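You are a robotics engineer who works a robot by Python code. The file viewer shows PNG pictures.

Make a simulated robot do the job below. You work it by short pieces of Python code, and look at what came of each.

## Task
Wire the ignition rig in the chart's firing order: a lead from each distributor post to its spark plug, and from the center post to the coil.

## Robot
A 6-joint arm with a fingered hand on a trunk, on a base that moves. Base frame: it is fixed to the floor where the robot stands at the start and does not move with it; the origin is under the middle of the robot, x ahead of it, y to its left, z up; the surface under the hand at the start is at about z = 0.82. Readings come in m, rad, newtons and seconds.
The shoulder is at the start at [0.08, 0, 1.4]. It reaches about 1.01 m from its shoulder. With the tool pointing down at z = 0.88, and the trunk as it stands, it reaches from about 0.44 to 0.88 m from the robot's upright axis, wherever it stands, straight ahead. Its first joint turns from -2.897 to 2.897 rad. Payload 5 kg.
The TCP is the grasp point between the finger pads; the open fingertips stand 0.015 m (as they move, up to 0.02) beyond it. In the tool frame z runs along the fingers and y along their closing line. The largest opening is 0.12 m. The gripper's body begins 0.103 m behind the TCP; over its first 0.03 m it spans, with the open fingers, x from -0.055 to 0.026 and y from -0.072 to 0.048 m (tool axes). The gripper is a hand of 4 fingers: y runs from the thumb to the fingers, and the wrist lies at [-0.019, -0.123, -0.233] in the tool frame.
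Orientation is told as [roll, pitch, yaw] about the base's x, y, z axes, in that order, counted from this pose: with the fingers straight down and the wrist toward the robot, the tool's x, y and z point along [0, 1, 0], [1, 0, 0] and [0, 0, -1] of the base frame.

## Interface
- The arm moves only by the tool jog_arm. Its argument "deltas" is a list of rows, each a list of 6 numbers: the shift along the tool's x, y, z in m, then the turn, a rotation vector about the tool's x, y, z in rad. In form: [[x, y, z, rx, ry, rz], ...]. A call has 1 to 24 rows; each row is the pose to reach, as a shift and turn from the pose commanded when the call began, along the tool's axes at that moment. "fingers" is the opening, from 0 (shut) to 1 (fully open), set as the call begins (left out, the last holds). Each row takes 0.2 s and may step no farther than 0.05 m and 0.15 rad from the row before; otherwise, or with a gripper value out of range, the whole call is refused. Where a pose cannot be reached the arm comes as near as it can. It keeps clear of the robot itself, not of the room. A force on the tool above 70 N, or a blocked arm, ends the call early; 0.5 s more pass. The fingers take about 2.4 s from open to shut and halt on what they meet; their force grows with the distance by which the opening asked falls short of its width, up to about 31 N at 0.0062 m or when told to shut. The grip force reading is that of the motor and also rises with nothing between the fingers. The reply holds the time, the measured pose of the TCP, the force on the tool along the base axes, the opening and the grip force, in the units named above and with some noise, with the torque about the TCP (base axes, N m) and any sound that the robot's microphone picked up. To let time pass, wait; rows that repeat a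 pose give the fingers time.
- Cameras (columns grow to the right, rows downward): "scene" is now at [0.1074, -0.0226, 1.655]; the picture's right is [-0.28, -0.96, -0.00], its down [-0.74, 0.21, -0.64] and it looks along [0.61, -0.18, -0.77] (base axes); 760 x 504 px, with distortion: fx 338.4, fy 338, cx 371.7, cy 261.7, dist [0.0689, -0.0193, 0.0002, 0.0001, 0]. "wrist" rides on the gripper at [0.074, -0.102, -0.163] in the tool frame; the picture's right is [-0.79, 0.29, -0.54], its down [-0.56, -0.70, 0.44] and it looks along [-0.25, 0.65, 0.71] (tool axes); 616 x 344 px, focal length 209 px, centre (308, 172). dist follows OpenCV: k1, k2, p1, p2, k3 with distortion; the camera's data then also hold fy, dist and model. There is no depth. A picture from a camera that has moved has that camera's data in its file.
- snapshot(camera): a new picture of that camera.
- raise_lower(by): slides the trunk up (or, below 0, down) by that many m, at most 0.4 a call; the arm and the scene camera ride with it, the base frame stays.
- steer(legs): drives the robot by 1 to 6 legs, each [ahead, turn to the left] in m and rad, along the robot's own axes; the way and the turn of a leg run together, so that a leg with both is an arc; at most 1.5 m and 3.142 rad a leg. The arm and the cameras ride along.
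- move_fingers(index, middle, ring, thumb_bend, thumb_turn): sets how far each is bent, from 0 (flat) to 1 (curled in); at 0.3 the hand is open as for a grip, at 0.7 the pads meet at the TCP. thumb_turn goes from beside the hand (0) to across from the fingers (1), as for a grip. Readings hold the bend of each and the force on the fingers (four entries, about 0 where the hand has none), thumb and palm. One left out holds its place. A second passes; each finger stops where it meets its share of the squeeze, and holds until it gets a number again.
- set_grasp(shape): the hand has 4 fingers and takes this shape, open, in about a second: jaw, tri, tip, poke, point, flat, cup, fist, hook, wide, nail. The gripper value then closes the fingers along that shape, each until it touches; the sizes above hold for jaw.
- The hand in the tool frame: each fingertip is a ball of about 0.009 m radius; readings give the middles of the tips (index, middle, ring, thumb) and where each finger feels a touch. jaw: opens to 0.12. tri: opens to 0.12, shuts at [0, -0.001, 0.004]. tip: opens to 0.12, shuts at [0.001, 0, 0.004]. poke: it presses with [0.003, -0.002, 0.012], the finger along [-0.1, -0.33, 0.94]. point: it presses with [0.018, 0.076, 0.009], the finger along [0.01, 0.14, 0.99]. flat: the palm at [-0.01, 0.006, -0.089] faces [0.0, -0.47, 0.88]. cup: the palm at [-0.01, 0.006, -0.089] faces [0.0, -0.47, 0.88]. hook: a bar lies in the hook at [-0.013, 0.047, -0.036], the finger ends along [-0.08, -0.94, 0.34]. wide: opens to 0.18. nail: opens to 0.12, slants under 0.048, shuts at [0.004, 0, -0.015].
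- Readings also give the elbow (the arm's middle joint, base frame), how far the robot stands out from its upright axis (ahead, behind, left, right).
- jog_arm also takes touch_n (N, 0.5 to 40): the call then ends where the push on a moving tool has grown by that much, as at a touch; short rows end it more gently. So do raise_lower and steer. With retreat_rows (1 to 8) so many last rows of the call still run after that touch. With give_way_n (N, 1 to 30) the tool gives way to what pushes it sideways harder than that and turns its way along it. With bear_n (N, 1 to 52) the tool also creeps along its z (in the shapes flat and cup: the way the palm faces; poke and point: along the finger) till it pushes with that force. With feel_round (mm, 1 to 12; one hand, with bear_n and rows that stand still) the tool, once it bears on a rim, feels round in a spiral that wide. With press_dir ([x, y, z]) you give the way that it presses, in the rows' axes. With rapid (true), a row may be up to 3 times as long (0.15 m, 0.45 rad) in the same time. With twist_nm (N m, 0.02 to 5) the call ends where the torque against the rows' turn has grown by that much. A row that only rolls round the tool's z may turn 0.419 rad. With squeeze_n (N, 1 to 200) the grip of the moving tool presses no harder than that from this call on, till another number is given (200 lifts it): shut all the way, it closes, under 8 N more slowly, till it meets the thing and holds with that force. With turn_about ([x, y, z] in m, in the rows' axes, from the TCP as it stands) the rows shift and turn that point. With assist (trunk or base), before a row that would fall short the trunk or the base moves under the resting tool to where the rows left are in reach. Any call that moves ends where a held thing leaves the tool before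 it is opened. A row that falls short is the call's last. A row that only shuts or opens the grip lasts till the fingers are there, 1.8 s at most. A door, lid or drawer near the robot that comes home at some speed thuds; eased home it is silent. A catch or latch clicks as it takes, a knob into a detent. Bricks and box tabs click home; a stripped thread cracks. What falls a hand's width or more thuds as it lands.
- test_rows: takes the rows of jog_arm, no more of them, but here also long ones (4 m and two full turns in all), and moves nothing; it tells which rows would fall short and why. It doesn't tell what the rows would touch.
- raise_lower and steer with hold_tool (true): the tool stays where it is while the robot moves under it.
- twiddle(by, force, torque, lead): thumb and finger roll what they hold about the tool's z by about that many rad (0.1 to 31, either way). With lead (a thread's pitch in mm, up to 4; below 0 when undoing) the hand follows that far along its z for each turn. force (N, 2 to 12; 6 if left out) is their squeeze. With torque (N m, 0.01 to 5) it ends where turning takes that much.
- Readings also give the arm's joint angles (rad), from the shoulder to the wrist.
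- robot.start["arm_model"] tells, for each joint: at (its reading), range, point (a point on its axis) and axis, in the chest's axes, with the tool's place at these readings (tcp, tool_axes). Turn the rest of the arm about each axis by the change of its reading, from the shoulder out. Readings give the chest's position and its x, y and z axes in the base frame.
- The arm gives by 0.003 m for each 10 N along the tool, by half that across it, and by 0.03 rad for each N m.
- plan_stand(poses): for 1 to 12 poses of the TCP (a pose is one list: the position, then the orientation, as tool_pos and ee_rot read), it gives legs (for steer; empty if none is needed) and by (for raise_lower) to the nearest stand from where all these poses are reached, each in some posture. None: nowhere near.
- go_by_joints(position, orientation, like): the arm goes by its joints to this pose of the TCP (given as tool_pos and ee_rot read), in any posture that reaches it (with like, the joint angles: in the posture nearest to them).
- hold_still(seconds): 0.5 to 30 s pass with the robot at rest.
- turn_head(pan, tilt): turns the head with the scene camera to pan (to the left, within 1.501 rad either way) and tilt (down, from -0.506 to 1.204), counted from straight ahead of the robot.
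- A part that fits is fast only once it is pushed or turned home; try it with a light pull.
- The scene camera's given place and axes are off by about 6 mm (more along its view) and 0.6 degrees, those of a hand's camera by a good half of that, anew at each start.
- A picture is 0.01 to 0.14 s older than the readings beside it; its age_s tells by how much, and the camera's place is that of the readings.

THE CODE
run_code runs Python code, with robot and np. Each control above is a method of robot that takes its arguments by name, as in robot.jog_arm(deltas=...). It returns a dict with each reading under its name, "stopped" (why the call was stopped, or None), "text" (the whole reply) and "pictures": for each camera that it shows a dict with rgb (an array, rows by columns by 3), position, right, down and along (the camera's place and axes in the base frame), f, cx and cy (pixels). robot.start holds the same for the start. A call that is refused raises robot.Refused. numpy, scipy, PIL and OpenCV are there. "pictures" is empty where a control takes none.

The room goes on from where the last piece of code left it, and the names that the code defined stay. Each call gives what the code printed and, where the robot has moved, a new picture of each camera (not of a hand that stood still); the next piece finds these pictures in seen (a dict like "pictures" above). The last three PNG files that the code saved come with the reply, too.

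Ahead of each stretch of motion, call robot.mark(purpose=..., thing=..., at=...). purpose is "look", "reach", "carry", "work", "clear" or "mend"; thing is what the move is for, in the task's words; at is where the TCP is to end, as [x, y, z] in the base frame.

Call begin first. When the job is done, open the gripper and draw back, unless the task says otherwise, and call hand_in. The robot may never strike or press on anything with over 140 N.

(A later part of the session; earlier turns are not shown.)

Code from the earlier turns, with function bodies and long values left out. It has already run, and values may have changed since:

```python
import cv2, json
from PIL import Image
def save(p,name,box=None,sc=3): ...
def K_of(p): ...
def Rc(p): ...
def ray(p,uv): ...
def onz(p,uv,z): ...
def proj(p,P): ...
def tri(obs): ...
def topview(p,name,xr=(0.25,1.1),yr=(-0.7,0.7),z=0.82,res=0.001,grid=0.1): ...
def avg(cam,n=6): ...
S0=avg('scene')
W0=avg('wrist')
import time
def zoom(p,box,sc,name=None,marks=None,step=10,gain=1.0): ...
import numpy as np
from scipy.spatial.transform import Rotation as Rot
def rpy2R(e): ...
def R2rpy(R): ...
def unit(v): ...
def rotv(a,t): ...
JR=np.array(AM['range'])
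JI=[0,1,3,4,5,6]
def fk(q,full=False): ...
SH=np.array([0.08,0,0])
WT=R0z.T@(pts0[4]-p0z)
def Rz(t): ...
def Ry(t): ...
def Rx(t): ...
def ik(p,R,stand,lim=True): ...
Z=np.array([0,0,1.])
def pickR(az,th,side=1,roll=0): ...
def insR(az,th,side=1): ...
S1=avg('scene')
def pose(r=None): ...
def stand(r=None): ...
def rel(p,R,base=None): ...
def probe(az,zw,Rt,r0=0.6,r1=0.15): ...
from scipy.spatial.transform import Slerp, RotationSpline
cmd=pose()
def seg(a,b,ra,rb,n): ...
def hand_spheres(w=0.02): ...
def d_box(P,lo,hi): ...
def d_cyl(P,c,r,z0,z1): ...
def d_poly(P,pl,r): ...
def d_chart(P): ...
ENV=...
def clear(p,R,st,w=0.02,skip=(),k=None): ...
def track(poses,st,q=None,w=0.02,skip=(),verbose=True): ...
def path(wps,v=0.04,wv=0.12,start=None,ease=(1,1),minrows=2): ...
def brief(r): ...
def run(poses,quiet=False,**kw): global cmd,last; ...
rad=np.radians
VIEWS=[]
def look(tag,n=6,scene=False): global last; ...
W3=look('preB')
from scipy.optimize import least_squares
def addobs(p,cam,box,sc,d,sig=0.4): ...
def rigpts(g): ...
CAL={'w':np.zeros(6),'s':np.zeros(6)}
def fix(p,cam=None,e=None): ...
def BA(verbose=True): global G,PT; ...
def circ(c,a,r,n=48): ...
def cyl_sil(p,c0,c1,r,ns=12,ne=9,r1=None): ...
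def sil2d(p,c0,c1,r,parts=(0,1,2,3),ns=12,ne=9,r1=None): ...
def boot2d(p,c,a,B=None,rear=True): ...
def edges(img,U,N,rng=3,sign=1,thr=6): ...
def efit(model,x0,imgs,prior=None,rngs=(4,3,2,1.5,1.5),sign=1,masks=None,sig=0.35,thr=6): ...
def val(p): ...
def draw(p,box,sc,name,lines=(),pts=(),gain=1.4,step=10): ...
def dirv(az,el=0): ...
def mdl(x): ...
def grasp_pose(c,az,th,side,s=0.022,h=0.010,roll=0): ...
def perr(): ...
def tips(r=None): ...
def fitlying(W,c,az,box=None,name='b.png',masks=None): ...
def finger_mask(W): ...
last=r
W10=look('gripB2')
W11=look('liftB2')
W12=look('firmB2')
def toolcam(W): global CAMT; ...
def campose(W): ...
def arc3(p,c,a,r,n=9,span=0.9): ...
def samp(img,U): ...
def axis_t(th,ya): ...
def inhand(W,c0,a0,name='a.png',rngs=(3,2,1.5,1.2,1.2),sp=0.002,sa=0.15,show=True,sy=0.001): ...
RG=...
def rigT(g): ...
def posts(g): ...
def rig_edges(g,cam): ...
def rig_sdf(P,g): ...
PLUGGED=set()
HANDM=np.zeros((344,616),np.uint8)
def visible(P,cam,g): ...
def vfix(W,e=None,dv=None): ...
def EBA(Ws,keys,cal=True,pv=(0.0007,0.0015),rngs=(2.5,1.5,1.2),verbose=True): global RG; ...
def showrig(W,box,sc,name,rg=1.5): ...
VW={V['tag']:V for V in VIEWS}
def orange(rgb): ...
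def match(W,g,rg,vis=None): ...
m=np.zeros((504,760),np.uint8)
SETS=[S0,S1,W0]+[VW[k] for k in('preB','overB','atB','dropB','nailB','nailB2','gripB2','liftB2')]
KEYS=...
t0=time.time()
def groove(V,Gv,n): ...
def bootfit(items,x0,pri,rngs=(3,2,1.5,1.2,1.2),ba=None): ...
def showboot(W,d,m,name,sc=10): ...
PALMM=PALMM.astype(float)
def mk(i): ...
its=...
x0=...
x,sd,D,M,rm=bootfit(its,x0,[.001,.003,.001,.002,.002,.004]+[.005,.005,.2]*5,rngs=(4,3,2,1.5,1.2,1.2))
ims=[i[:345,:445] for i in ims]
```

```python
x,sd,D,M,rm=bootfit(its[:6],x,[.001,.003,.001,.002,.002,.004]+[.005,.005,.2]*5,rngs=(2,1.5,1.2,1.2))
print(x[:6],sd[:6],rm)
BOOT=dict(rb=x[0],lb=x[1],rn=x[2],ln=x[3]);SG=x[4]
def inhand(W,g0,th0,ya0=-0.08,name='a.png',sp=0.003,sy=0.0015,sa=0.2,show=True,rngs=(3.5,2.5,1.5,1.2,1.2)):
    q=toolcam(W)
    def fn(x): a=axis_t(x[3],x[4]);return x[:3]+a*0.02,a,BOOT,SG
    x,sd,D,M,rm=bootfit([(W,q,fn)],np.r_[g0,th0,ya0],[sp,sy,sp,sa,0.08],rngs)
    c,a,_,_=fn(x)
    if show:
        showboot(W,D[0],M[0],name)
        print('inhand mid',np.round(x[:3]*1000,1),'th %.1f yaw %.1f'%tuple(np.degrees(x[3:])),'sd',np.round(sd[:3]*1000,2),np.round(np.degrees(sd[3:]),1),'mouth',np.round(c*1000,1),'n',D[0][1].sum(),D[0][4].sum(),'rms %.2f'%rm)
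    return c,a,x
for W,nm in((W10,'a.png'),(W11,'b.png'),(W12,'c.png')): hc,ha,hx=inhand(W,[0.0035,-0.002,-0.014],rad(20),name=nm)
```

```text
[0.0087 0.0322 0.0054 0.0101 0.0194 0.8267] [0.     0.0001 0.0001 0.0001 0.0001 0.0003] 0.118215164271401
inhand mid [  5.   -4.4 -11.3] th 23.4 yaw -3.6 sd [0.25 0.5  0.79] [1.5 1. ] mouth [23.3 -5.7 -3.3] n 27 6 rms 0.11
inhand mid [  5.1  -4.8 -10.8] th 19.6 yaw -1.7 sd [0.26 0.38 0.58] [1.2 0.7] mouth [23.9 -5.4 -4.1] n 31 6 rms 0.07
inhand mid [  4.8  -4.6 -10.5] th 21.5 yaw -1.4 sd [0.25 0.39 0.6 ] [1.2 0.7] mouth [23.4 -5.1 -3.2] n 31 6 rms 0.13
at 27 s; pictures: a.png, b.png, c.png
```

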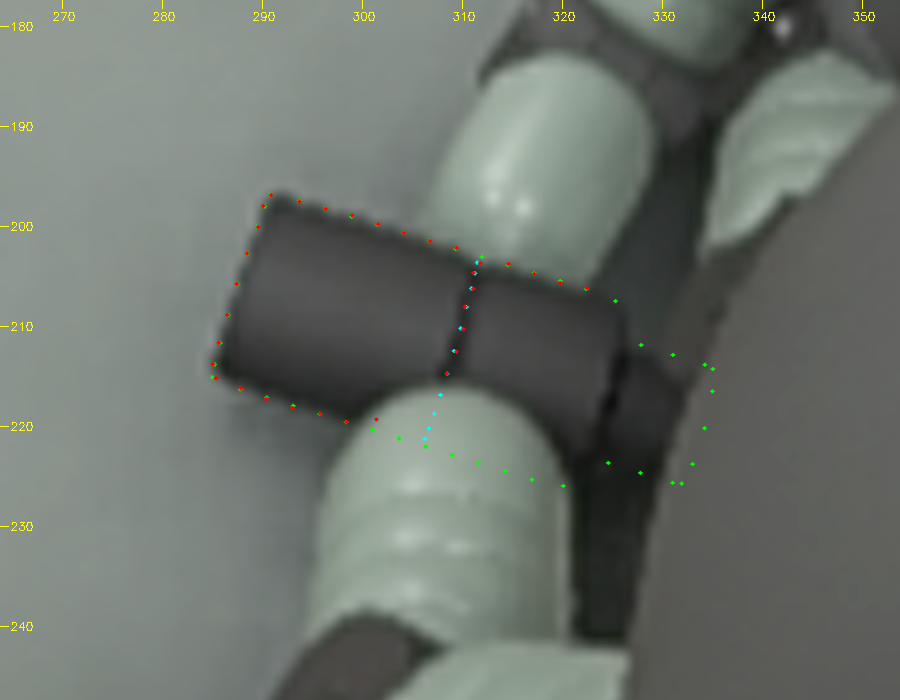

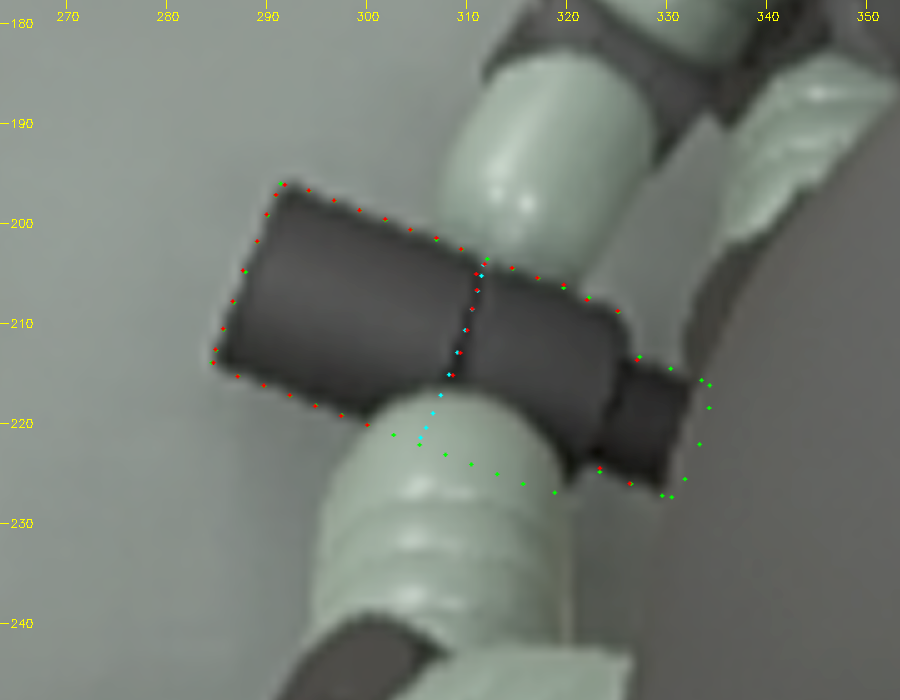

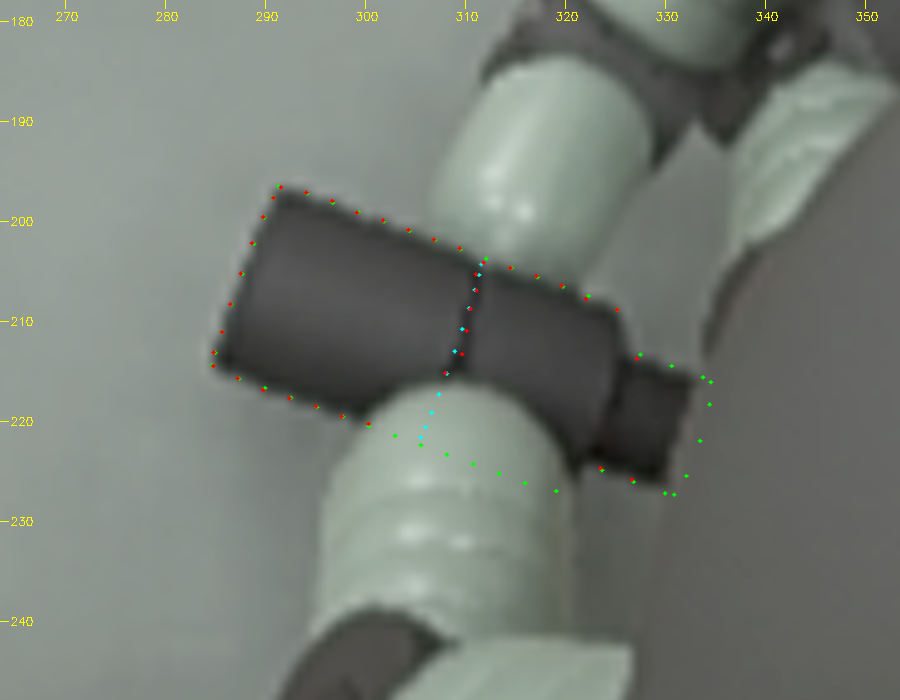

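```python
SHAPE='nail'
def hand_spheres(w=0.017):
    h=w/2+0.008; S=[];N=[]
    def add(n,l): S.extend(l);N.extend([n]*len(l))
    if SHAPE=='nail':
        it=np.array([0.0045,h-0.001,-0.015]);tt=np.array([0.003,-h-0.002,-0.017]);dip=it+[0.001,0.019,-0.007];pip=[0.007,0.047+0.3*h,-0.042];tj=tt+[0.0,-0.026,-0.008]
    else:
        it=np.array([0.001,h,0.005]);tt=np.array([0.0,-h-0.001,0.003]);dip=it+[0.002,0.011,-0.017];pip=[0.005,0.036+0.3*h,-0.036];tj=tt+[0.001,-0.014,-0.022]
    add('itip',[np.r_[it,0.009]]);add('ttip',[np.r_[tt,0.0105]])
    add('index',seg(it,dip,0.009,0.0095,4)[1:]+seg(dip,pip,0.0095,0.0105,4)[1:]+seg(pip,[0.008,0.036,-0.08],0.0105,0.012,4)[1:])
    add('thumb',seg(tt,tj,0.0105,0.012,4)[1:]+seg(tj,[0.004,-0.045,-0.05],0.012,0.014,3)[1:]+seg([0.004,-0.045,-0.05],[0.007,-0.03,-0.09],0.014,0.022,4)[1:]+[np.r_[0.005,-0.025,-0.11,0.022]])
    for x,dz in((-0.012,0),(-0.034,-0.009)):
        add('curl',seg([x,0.003,-0.036+dz],[x,0.03,-0.038+dz],0.010,0.011,3)+seg([x,0.03,-0.038+dz],[x,0.036,-0.08],0.011,0.012,3))
    for x in(-0.043,-0.018,0.008):
        add('palm',seg([x,0.028,-0.088],[x*0.8-0.003,-0.04,-0.135],0.018,0.022,5))
    add('wrist',seg([-0.019,-0.055,-0.145],WT,0.035,0.052,5))
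    add('cam',[np.r_[0.074,-0.102,-0.163,0.02],np.r_[0.078,-0.113,-0.175,0.02],np.r_[0.045,-0.11,-0.19,0.02]])
    return np.array(S),N
CH0=np.array([0.624,-0.232,0.822]);CHU=unit([0.776-0.627,0,1.086-0.823]);CHN=np.cross([0,1,0],CHU)
def d_chart(P):
    Q=np.c_[(P-CH0)@CHN,P[:,1]-CH0[1],(P-CH0)@CHU]
    return d_box(Q,[-0.002,-0.212,0],[0.008,0.212,0.306])
print(CHN)
ENV['chart']=d_chart;ENV['rig']=lambda P:rig_sdf(P,RG)
ENV['board']=lambda P:d_box(P,[0.447,0.033,0.8],[0.79,0.495,0.827])
ENV['foot']=lambda P:d_box(P,[0.63,-0.445,0.82],[0.78,-0.02,0.83])
def clear(p,R,st,w=0.017,skip=(),k=None):
    S,N=hand_spheres(w); P=p+S[:,:3]@R.T; rr=S[:,3]
    k=k or ik(p,R,st,False)
    if k:
        _,_,el,wr=k[0]; sh=Rz(st[2])@SH+[st[0],st[1],st[3]]
        A=np.array(seg(wr,el,0.052,0.062,8)+seg(el,sh,0.062,0.07,7)); P=np.r_[P,A[:,:3]];rr=np.r_[rr,A[:,3]];N=N+['fore']*8+['upper']*7
    out=[]
    for n,f in ENV.items():
        if n in skip: continue
        d=f(P)-rr
        if n in('table','board','rig'): d[[0,1,2,11]]+=0.02 if n!='rig' else 0.0
        i=d.argmin(); out.append((round(float(d[i]),4),n,N[i]))
    return sorted(out)
def insert_R(ha,az):
    """tool rotation that points the boot axis ha down, with the fingers' horizontal direction az"""
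    f=unit(np.array([0,0,1.])-ha*ha[2]);A=np.array([ha,f,np.cross(ha,f)]).T
    fw=dirv(az);Bm=np.array([-Z,fw,np.cross(-Z,fw)]).T;return Bm@A.T
def qmargin(q): 
    return min([min(q[j]-JR[j,0],JR[j,1]-q[j]) for j in JI]+[q[1]+0.27])
PS=posts(RG);SEAT=0.0185
def survey(tgt,hc,ha,azs,stands,dz=-SEAT):
    for azd in azs:
        R=insert_R(ha,rad(azd));p=PS[tgt]+[0,0,dz]-R@hc;o=[]
        for st in stands:
            k=ik(p,R,st,False);o.append('/'.join('%.2f'%qmargin(x[0]) for x in k) or '-')
        print(azd,o,clear(p,R,stands[0])[:3])
survey('S6',hc,ha,range(-30,61,10),[(0,0,0,h) for h in(1.4,1.48,1.55)])
```

```text
[ 0.8701  0.     -0.4929]
-30 ['0.19/0.04', '0.20/0.20', '0.25/0.22'] [(0.0027, 'rig', 'ttip'), (0.0479, 'board', 'cam'), (0.0544, 'table', 'cam')]
-20 ['0.17/0.04', '0.19/0.19', '0.01/0.24'] [(0.0027, 'rig', 'ttip'), (0.0479, 'board', 'cam'), (0.0544, 'table', 'cam')]
-10 ['0.19/0.19', '0.20/0.20', '0.02/0.26'] [(0.0027, 'rig', 'ttip'), (0.0479, 'board', 'cam'), (0.0544, 'table', 'cam')]
0 ['0.23/0.23', '0.24/0.24', '-0.02/0.30'] [(0.0027, 'rig', 'ttip'), (0.0517, 'board', 'cam'), (0.0544, 'table', 'cam')]
10 ['0.29/0.29', '0.20/0.31', '-0.07/0.37'] [(0.0027, 'rig', 'ttip'), (0.0544, 'table', 'cam'), (0.0649, 'board', 'cam')]
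20 ['0.36/0.37', '0.11/0.39', '-0.14/0.46'] [(0.0027, 'rig', 'ttip'), (0.0544, 'table', 'cam'), (0.0725, 'board', 'thumb')]
30 ['0.26/0.47', '0.02/0.50', '-0.04/0.58'] [(0.0027, 'rig', 'ttip'), (0.0544, 'table', 'cam'), (0.0683, 'chart', 'thumb')]
40 ['0.17/0.39', '-0.08/0.46', '0.11/0.54'] [(0.0027, 'rig', 'ttip'), (0.0544, 'table', 'cam'), (0.0561, 'chart', 'cam')]
50 ['0.06/0.23', '-0.06/0.32', '-'] [(0.0027, 'rig', 'ttip'), (0.0278, 'chart', 'cam'), (0.0485, 'foot', 'cam')]
60 ['-0.07/0.10', '0.19/0.26', '-'] [(-0.0038, 'chart', 'cam'), (0.0027, 'rig', 'ttip'), (0.0449, 'foot', 'cam')]
at 27 s; pictures: none, as the robot has not moved
```

```python
Ri=insert_R(ha,rad(15));pi_=PS['S6']+[0,0,0.025]-Ri@hc
sl=Slerp([0,1],Rot.from_matrix([cmd[1],Ri]));Rm=lambda t:sl(t).as_matrix()
pl=path([([0.52,-0.06,0.91],Rm(0.15)),([0.58,0.04,0.985],Rm(0.65)),(pi_+[-0.005,-0.005,0.02],Rm(0.97)),(pi_,Ri)],v=0.035,wv=0.13)
track(pl,stand())
r=run(pl,squeeze_n=30,fingers=0.0);print(r['finger forces'],r['fingertips'],r.get('touch'))
W13=look('preS6');hc,ha,hx=inhand(W13,hx[:3],hx[3],hx[4],name='a.png');save(W13,'b.png',None,2.4)
S4=avg('scene');zoom(S4,(180,250,520,450),4,'c.png',step=20)
```

```text
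rows 20 joint margin 0.19 (8, 1) max dq 0.15 end q [ 0.15  0.07  0.    1.77  1.15 -1.21 -2.47] 
 clear [(0.0365, 'rig', 'index', 19), (0.0436, 'table', 'thumb', 0), (0.0757, 'chart', 'index', 0), (0.0827, 'foot', 'index', 0), (0.1082, 'board', 'cam', 19), (0.4968, 'table2', 'index', 19)]
t 31.2 stop None pos [0.6519 0.1129 0.9476] err [-1.1  0.3 -2.4] [-0.002  0.003  0.   ] F [0.7, 1.1, 0.1] w 0.0083 gf 17.4
   {'touch': [[0.0051, 0.008, -0.0158], None, None, [0.0041, -0.0088, -0.0165]], "joints allow a turn about the tool's z of": [1.571, -1.222]}
[14.8, 0.0, 0.0, 0.0, 15.6, 0.0] [[0.006, 0.0127, -0.0149], [-0.0113, -0.0029, -0.07], [-0.0335, -0.0045, -0.0785], [0.0041, -0.0158, -0.0171]] [[0.0051, 0.008, -0.0158], None, None, [0.0041, -0.0088, -0.0165]]
inhand mid [ 6.2 -2.6 -9.7] th 0.9 yaw -3.7 sd [0.25 0.48 0.69] [1.1 0.8] mouth [26.2 -3.9 -9.4] n 24 1 rms 0.09
at 34 s; pictures: scene, wrist, a.png, b.png, c.png
```

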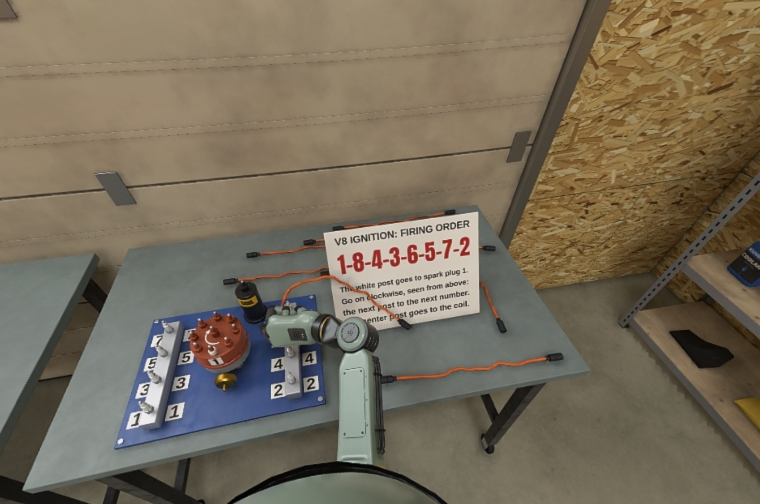

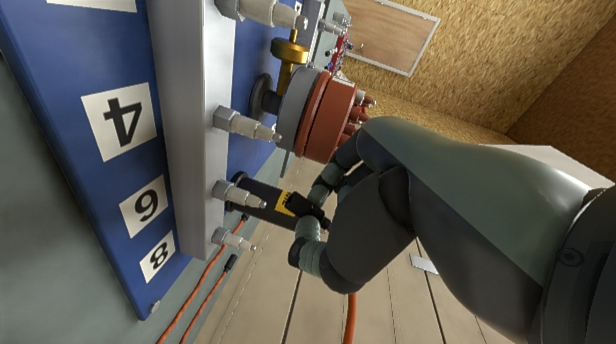

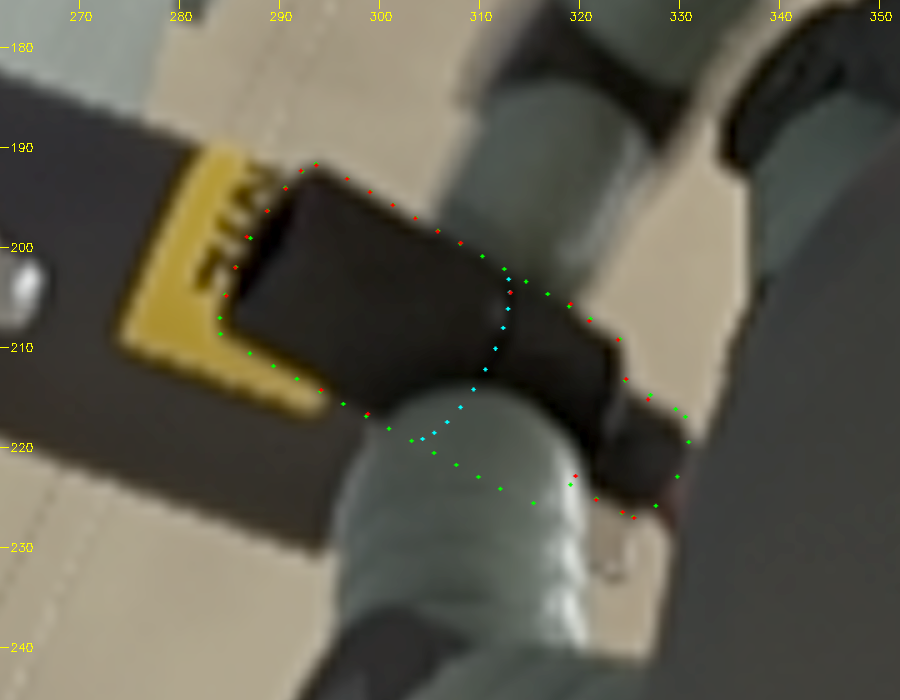

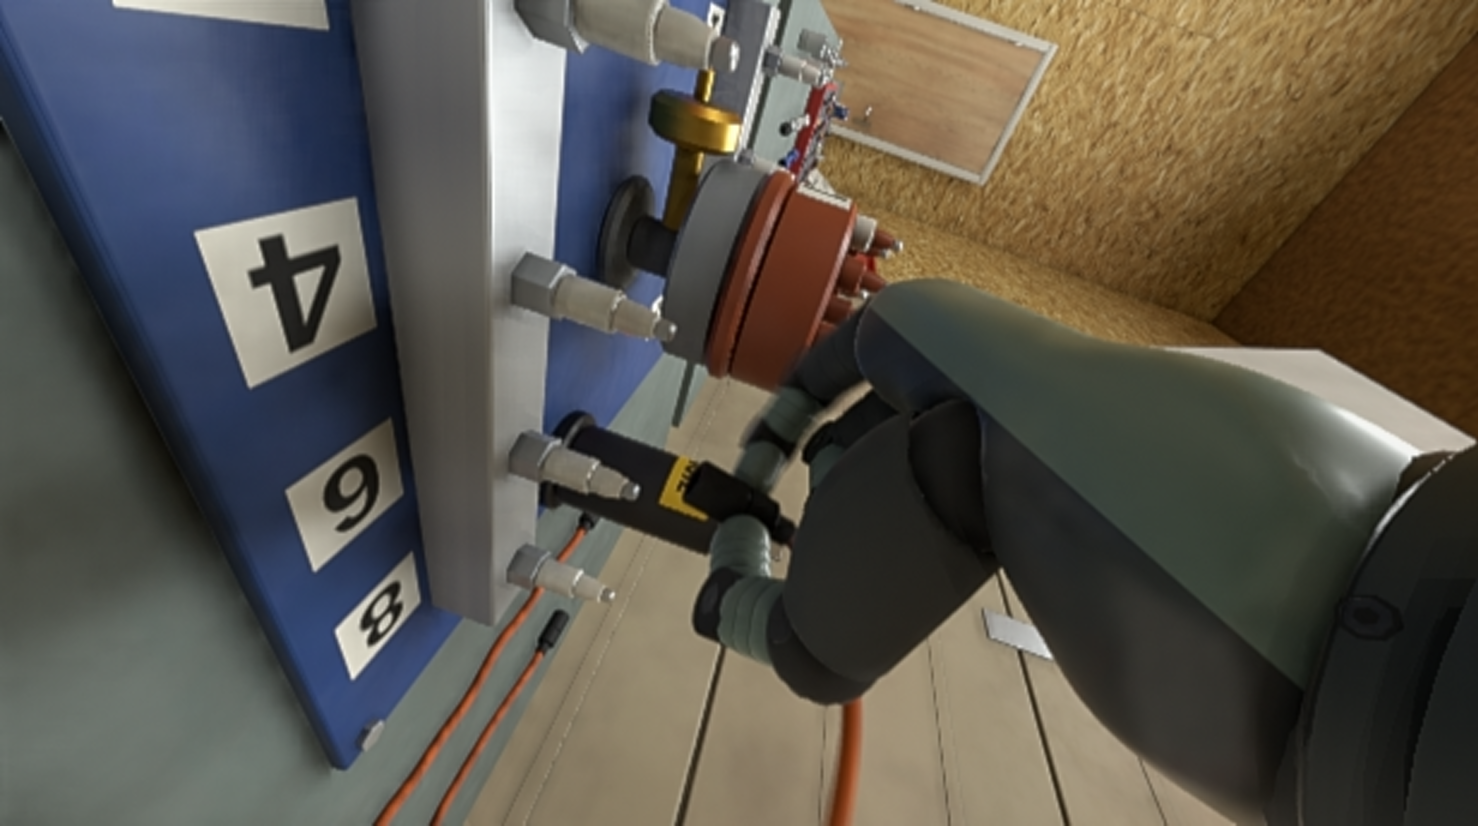

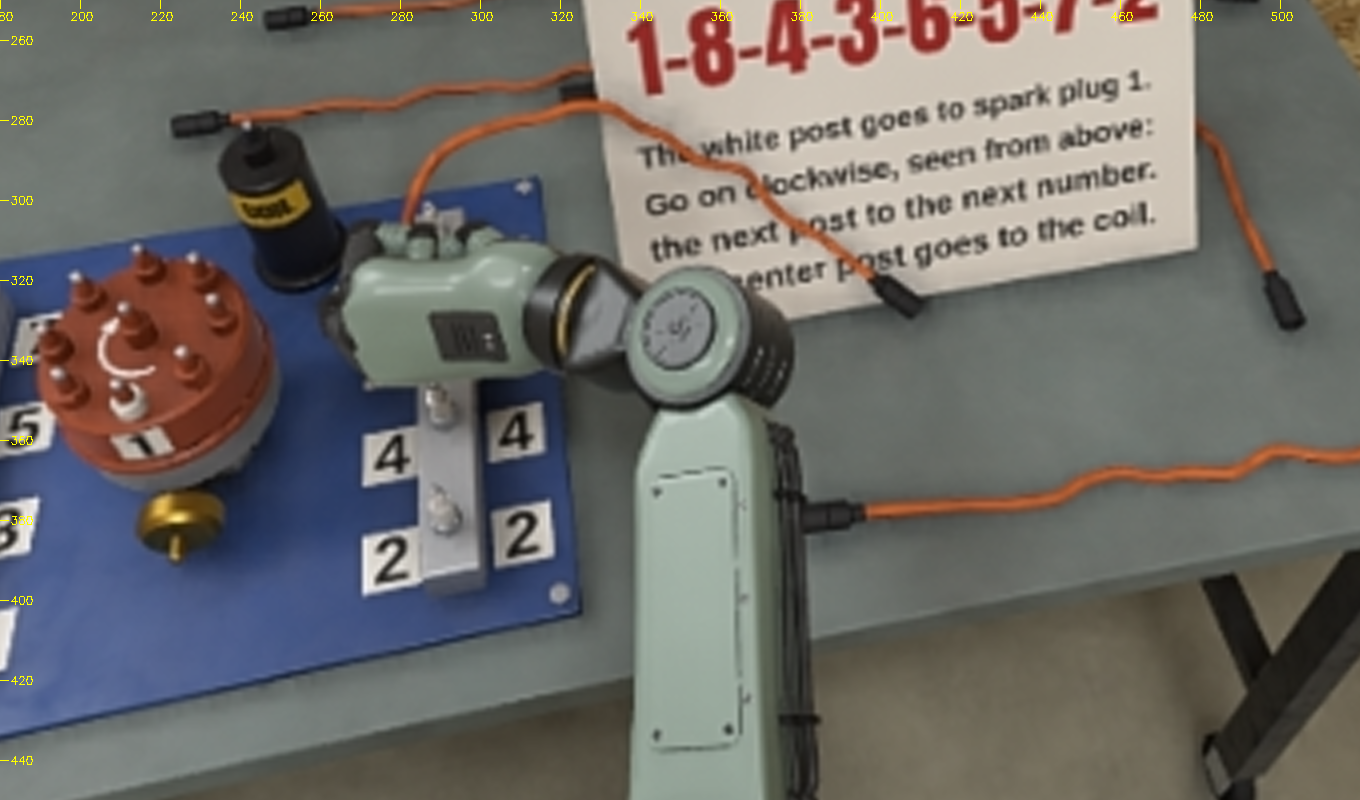

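```python
W14=look('preS6b');hc,ha,hx=inhand(W14,hx[:3],hx[3],hx[4],name='a.png')
zoom(W14,(240,160,360,270),10,'b.png',gain=2.2)
EBA([W14],[],cal=False,rngs=(4,2.5,1.5,1.2));showrig(W14,(0,0,400,344),3.6,'c.png')
```

```text
inhand mid [ 6.1 -3.2 -8.7] th -2.7 yaw 0.0 sd [0.25 0.44 0.64] [1.1 0.8] mouth [26.1 -3.2 -9.6] n 24 2 rms 0.12
preS6b    91 rms 0.34 [-2.7  0.9  1.8  2.6 -1.2 -1.8]
at 37 s; pictures: a.png, b.png, c.png
```

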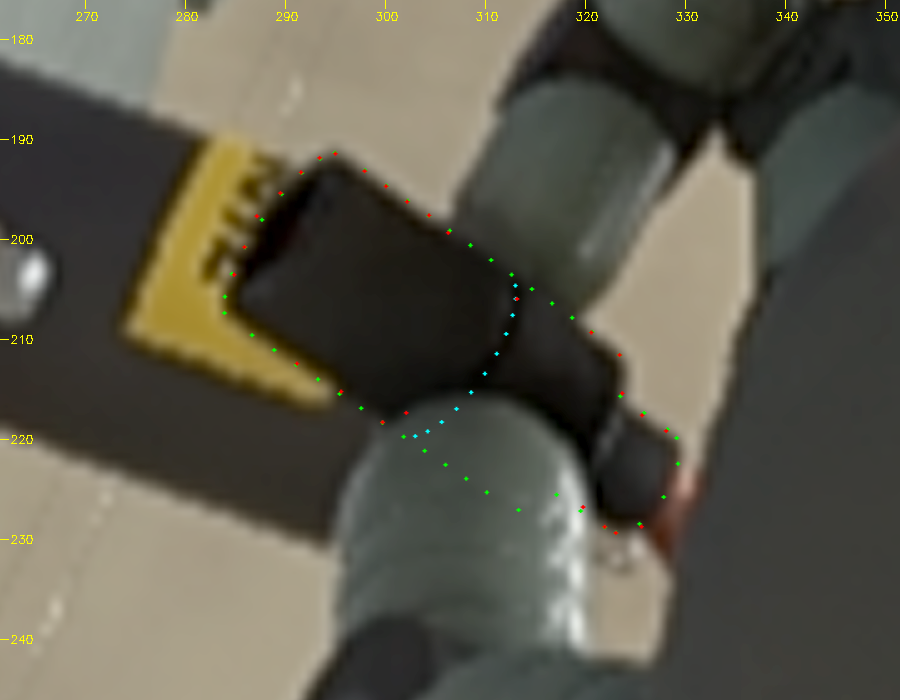

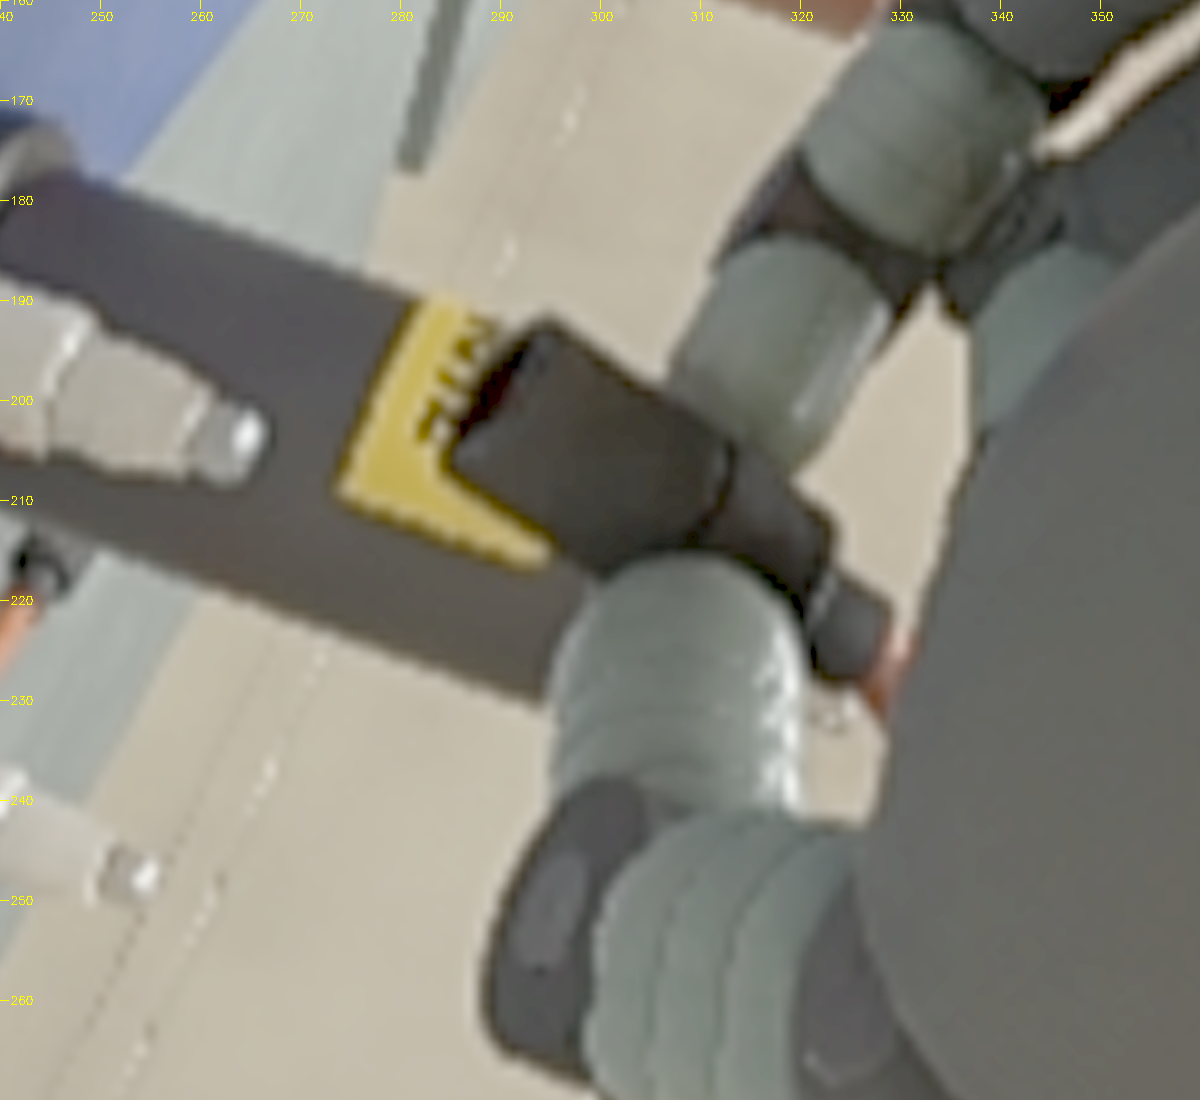

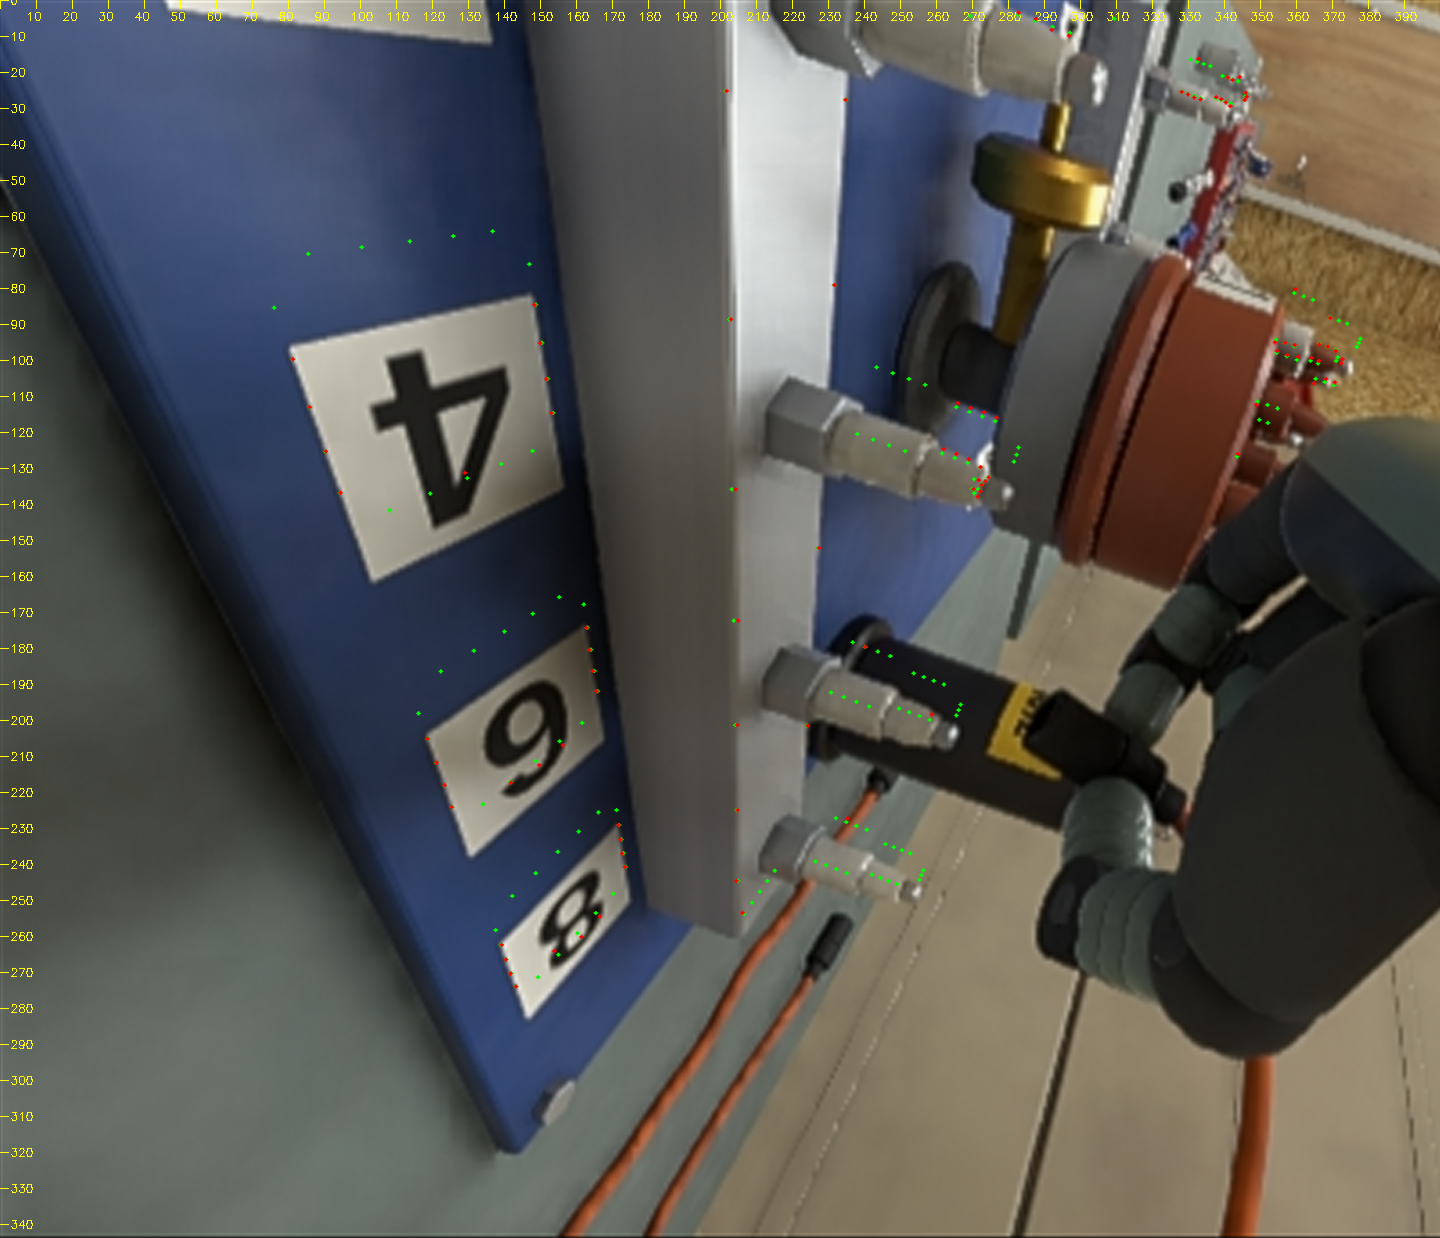

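```python
def pnp(W,pairs):
    P=np.array([a for a,b in pairs]);U=np.array([b for a,b in pairs])
    o=least_squares(lambda d:np.r_[(proj(vfix(W,None,d),P)-U).ravel(),d[:3]/0.02,d[3:]/0.005],np.zeros(6),x_scale=0.001)
    W['dv']=o.x;print('pnp',np.round(o.x*1000,1),np.round(np.abs(o.fun[:-6]).max(),2))
def labelc(n,outer,sx,sy):
    g=RG;i=(n-1)//2;sb=1 if n%2 else -1
    return rigT(g)([g['px']+i*g['pitch']+sx*g['ls'],sb*(g['by']+(g['lo'] if outer else -g['lo']))+sy*g['ls'],g['zb']])
k=3.6
pnp(W14,[(labelc(4,1,-1,-1),(289/k,346/k)),(labelc(4,1,-1,1),(533/k,294/k)),(labelc(4,1,1,1),(564/k,486/k)),(labelc(4,1,1,-1),(371/k,583/k)),
 (labelc(6,1,-1,-1),(426/k,734/k)),(labelc(6,1,1,-1),(470/k,858/k)),(labelc(6,1,1,1),(604/k,740/k)),(labelc(8,1,1,-1),(527/k,1020/k)),(PS['S6'],(957/k,735/k)),(PS['S4'],(1012/k,494/k)),(PS['P0'],(1352/k,368/k))])
SETS=SETS+[W14]
EBA(SETS,KEYS,rngs=(2,1.5,1.2));PS=posts(RG)
showrig(W14,(0,0,400,344),3.6,'c.png')
hc,ha,hx=inhand(W10,[0.0035,-0.002,-0.014],rad(20),name='a.png')
hc,ha,hx=inhand(W14,[0.0035,-0.002,-0.014],rad(0),name='a.png')
```

```text
pnp [-1.8 -7.5 -2.7 -0.   0.5  0. ] 1.13
cal [-0.56 -1.91  1.57  3.07  0.62  1.91] [0.84 0.48 1.19 0.73 0.82 0.87]
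{'cx': (0.6213, 0.87), 'cy': (0.264, 1.33), 'yaw': (0.0011, 1.03), 'zb': (0.828, 1.04), 'pitch': (0.0701, 0.15), 'by': (0.1581, 0.34), 'lo': (0.0402, 0.09), 'ls': (0.0184, 0.04), 'bw': (0.0171, 0.07), 'b0': (0.0295, 0.08), 'b1': (0.0289, 0.18), 'zk': (0.8597, 1.01), 'r1': (0.005, 0.03), 'r2': (0.0067, 0.03), 'pz': (0.9071, 0.96), 'dx': (-0.0109, 0.35), 'dy': (-0.002, 0.6), 'R': (0.0459, 0.14), 'ph': (-0.0015, 1.38), 'dz': (0.9828, 0.93), 'cz': (0.9887, 0.97), 'rt': (0.0081, 0.05), 'rp': (0.0045, 0.05), 'kx': (0.1209, 1.34), 'ky': (-0.0638, 1.27), 'kz': (0.9806, 1.07)}
S0        300 rms 0.09 [-0.9 -3.2 -0.3 -3.2 -1.5  1.6]
S1        295 rms 0.09 [ 0.8 -4.4 -0.2 -0.6 -2.   1.7]
W0        44 rms 0.11 [-0.   0.4  0.4 -1.5  1.  -1.3]
preB      275 rms 0.13 [-0.   0.1  0.4  0.5 -0.6 -1.9]
overB     183 rms 0.14 [ 0.8 -0.5  0.2  1.1  0.5  0.5]
atB       179 rms 0.14 [-0.2  0.3 -0.9  0.1 -1.   0.4]
dropB     241 rms 0.14 [ 0.5  0.4 -0.9 -1.5 -0.8 -0.3]
nailB     278 rms 0.13 [ 0.4 -0.1  0.5  0.9  0.9  0.6]
nailB2    180 rms 0.14 [-1.8 -0.   1.2 -1.2 -1.7  0.1]
gripB2    174 rms 0.12 [-0.4 -0.  -0.8  2.3 -0.5  0.3]
liftB2    176 rms 0.13 [ 0.9 -0.3  0.3  0.7  0.6  0.8]
preS6b    189 rms 0.19 [-0.1 -0.3 -0.3 -1.1  1.6  1.1]
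inhand mid [  7.1  -1.4 -13. ] th 20.0 yaw -5.2 sd [0.36 0.63 0.94] [0.6 0.6] mouth [25.8 -3.2 -6.2] n 27 6 rms 0.09
inhand mid [  8.3  -0.9 -11.8] th -3.5 yaw -0.5 sd [0.25 0.42 0.6 ] [0.9 0.6] mouth [ 28.3  -1.1 -13. ] n 24 2 rms 0.12
at 37 s; pictures: c.png, a.png
```

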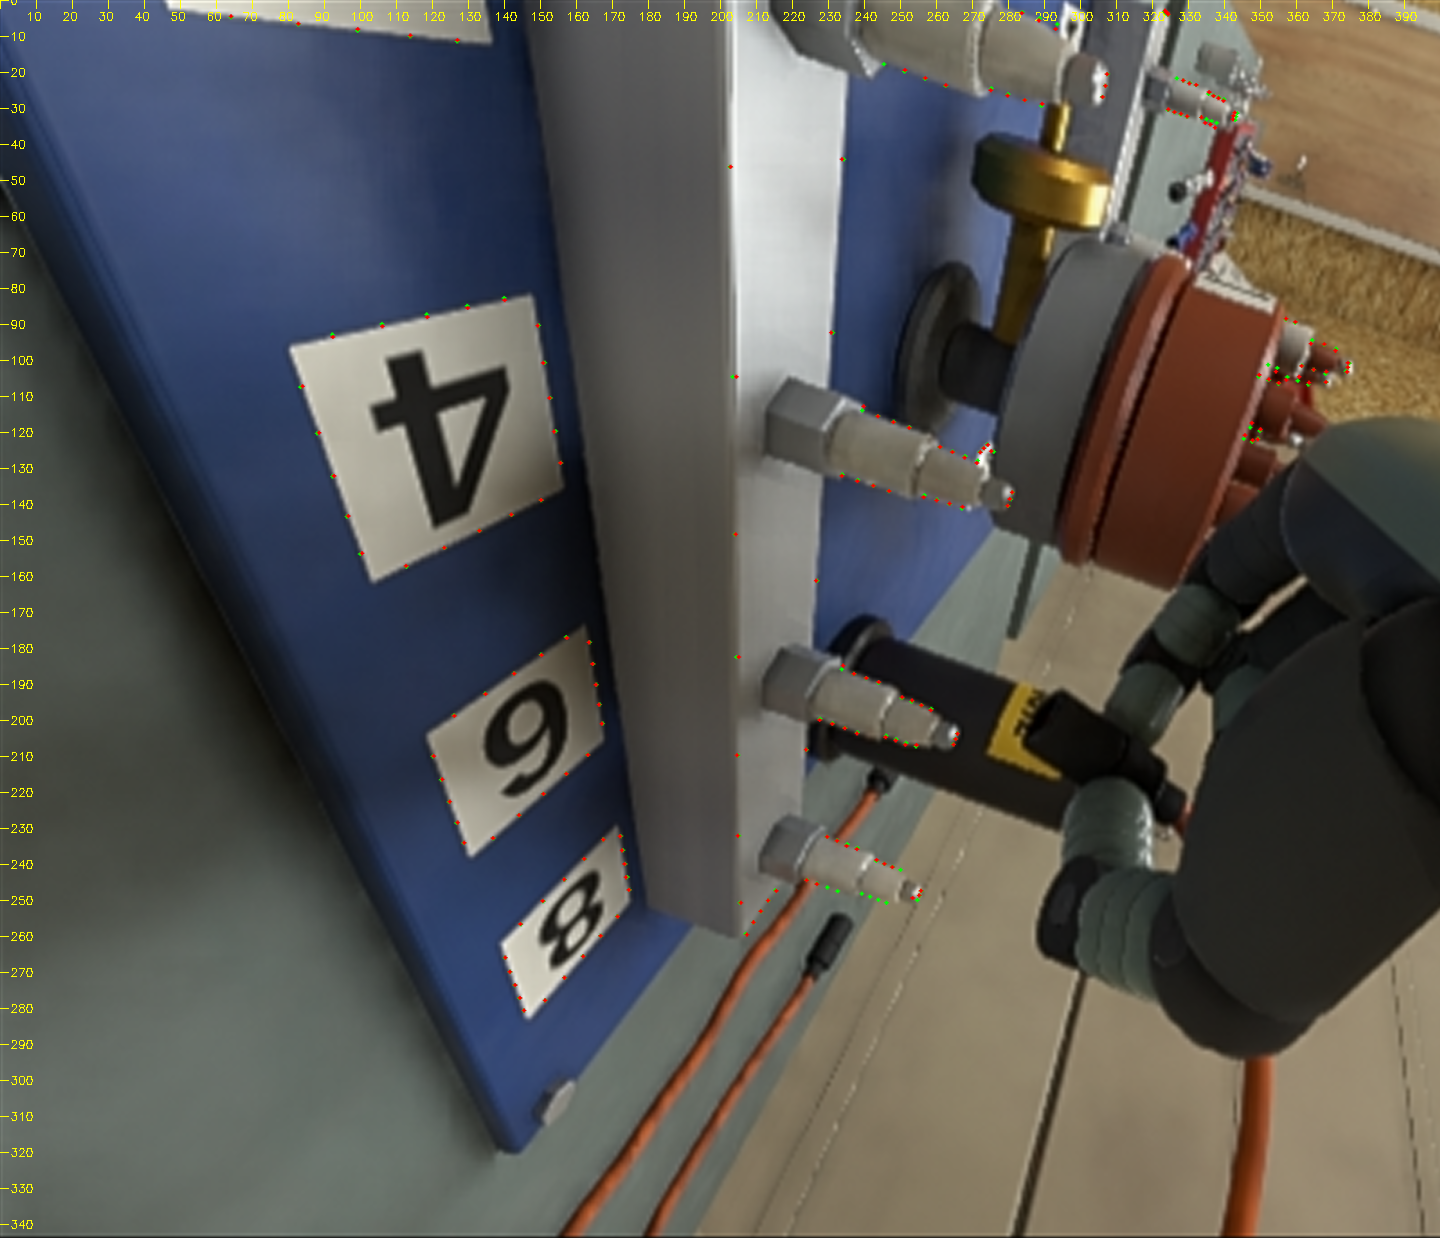

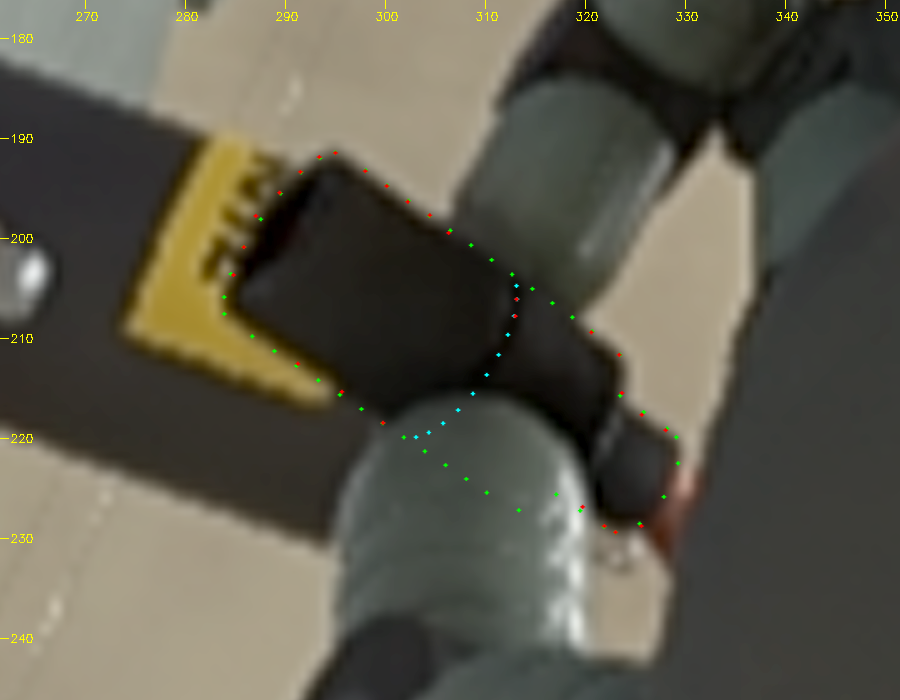

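```python
ZT=0.8203
def fastpnp(W,pv=(0.0012,0.002),rngs=(3,2,1.3)):
    W['dv']=np.zeros(6) if W.get('dv') is None else W['dv'];vis=None;W['plugged']=set(PLUGGED)
    pri=np.r_[[pv[0]]*3,[pv[1]]*3]
    for rg in rngs:
        e,N,ok,K,vis=match(W,RG,rg,vis)
        if ok.sum()<12: W['dv']=np.zeros(6);return 0,9
        P=rig_edges(RG,vfix(W)['position'])[0][ok];f=lambda d:((proj(vfix(W,None,d),P)-e[ok])*N[ok]).sum(1)/0.35
        d=W['dv']
        for it in range(3):
            r=f(d);J=np.array([(f(d+np.eye(6)[k]*1e-5)-r)/1e-5 for k in range(6)]).T;w=1/(1+(r/rg)**2)
            d=d-np.linalg.solve(J.T@(J*w[:,None])+np.diag(1/pri**2),J.T@(w*r)+d/pri**2)
        W['dv']=d
    return int(ok.sum()),float(np.sqrt(np.median(r**2))*.35)
def truepose(W):
    q=vfix(W);t=toolcam(W);R=Rc(q)@Rc(t).T;return q['position']-R@t['position'],R
def pic(tag,n=1):
    if n==1 and 'wrist' in last['pictures']:
        p=dict(last['pictures']['wrist']);p['tag']=tag;p['last']={k:v for k,v in last.items() if k!='pictures'};VIEWS.append(p);return p
    return look(tag,n)
def wire(q,c,a,B=None):
    B=B or BOOT;L=[proj(q,np.r_[C_,C_[:1]]) for C_ in(circ(c,a,B['rb']),circ(c-a*B['lb'],a,B['rb']),circ(c-a*(B['lb']+B['ln']),a,B['rn']))]
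    return L
def measure(tgt,n=1,name='a.png',gain=1.8,refit=True,**kw):
    global hc,ha,hx,TP,WM
    W=pic('m'+tgt,n);WM=W;nn,rm=fastpnp(W);TP=truepose(W)
    if refit: hc,ha,hx=inhand(W,hx[:3],hx[3],hx[4],name=None,**kw)
    m=TP[0]+TP[1]@hc;a=TP[1]@ha;d=m-PS[tgt]
    print('pnp',nn,'%.2f'%rm,'true-cmd',np.round((TP[0]-cmd[0])*1000,1),'| mouth-tip mm',np.round(d*1000,1),'axis',np.round(a,2),'tilt %.1f'%np.degrees(np.arccos(-a[2])))
    if name:
        q=vfix(W);u=proj(q,m);t=PS[tgt]
        U,_=boot2d(q,m,a)
        draw(W,(u[0]-50,u[1]-45,u[0]+60,u[1]+45),9,name,lines=[(proj(q,[t+[0,0,0.006],t-[0,0,0.02]]),(255,0,255)),(wire(q,m,a)[0],(0,255,255))],pts=[(U,(0,255,0)),(proj(q,t),(255,0,0)),(u,(0,255,255))],gain=gain)
    return d,a
def fr(): print('  fingers',last['finger forces'],last['fingertips'][0],last['fingertips'][3],last.get('touch'))
Ri=insert_R(axis_t(rad(12),0),rad(15));TP=truepose(W14)
off=TP[0]-cmd[0];pi_=PS['S6']+[0,0,0.006]-Ri@hc-off
print(off,clear(pi_-[0,0,0.026],Ri,stand()))
pl=path([(pi_,Ri)],v=0.012,wv=0.07)
r=run(pl,squeeze_n=24,fingers=0.0);fr()
d,a=measure('S6')
```

```text
[-0.0001  0.0012 -0.0012] [(0.0022, 'rig', 'palm'), (0.033, 'table', 'cam'), (0.0616, 'board', 'cam'), (0.0709, 'chart', 'thumb'), (0.0973, 'foot', 'cam'), (0.4997, 'table2', 'index'), (0.5066, 'door', 'thumb')]
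t 41.4 stop None pos [0.6632 0.1115 0.9356] err [-0.9  0.9 -3.6] [-0.002 -0.001 -0.004] F [0.4, 0.0, -0.2] w 0.01 gf 10.6
   {'touch': [[0.006, 0.0068, -0.0145], None, None, [0.0035, -0.0093, -0.0158]], "joints allow a turn about the tool's z of": [1.396, -1.047]}
  fingers [11.1, 0.1, 0.0, 0.1, 10.3, 0.0] [0.0066, 0.0126, -0.0149] [0.0037, -0.0181, -0.0159] [[0.006, 0.0068, -0.0145], None, None, [0.0035, -0.0093, -0.0158]]
inhand mid [  9.2  -0.3 -11.5] th -4.7 yaw 2.1 sd [0.27 0.57 0.82] [1.5 1.1] mouth [ 29.1   0.5 -13.2] n 24 0 rms 0.14
pnp 171 0.24 true-cmd [ 0.1  0.9 -2.2] | mouth-tip mm [-0.5  1.2  4.2] axis [-0.29 -0.04 -0.96] tilt 16.7
at 42 s; pictures: scene, wrist, a.png
```

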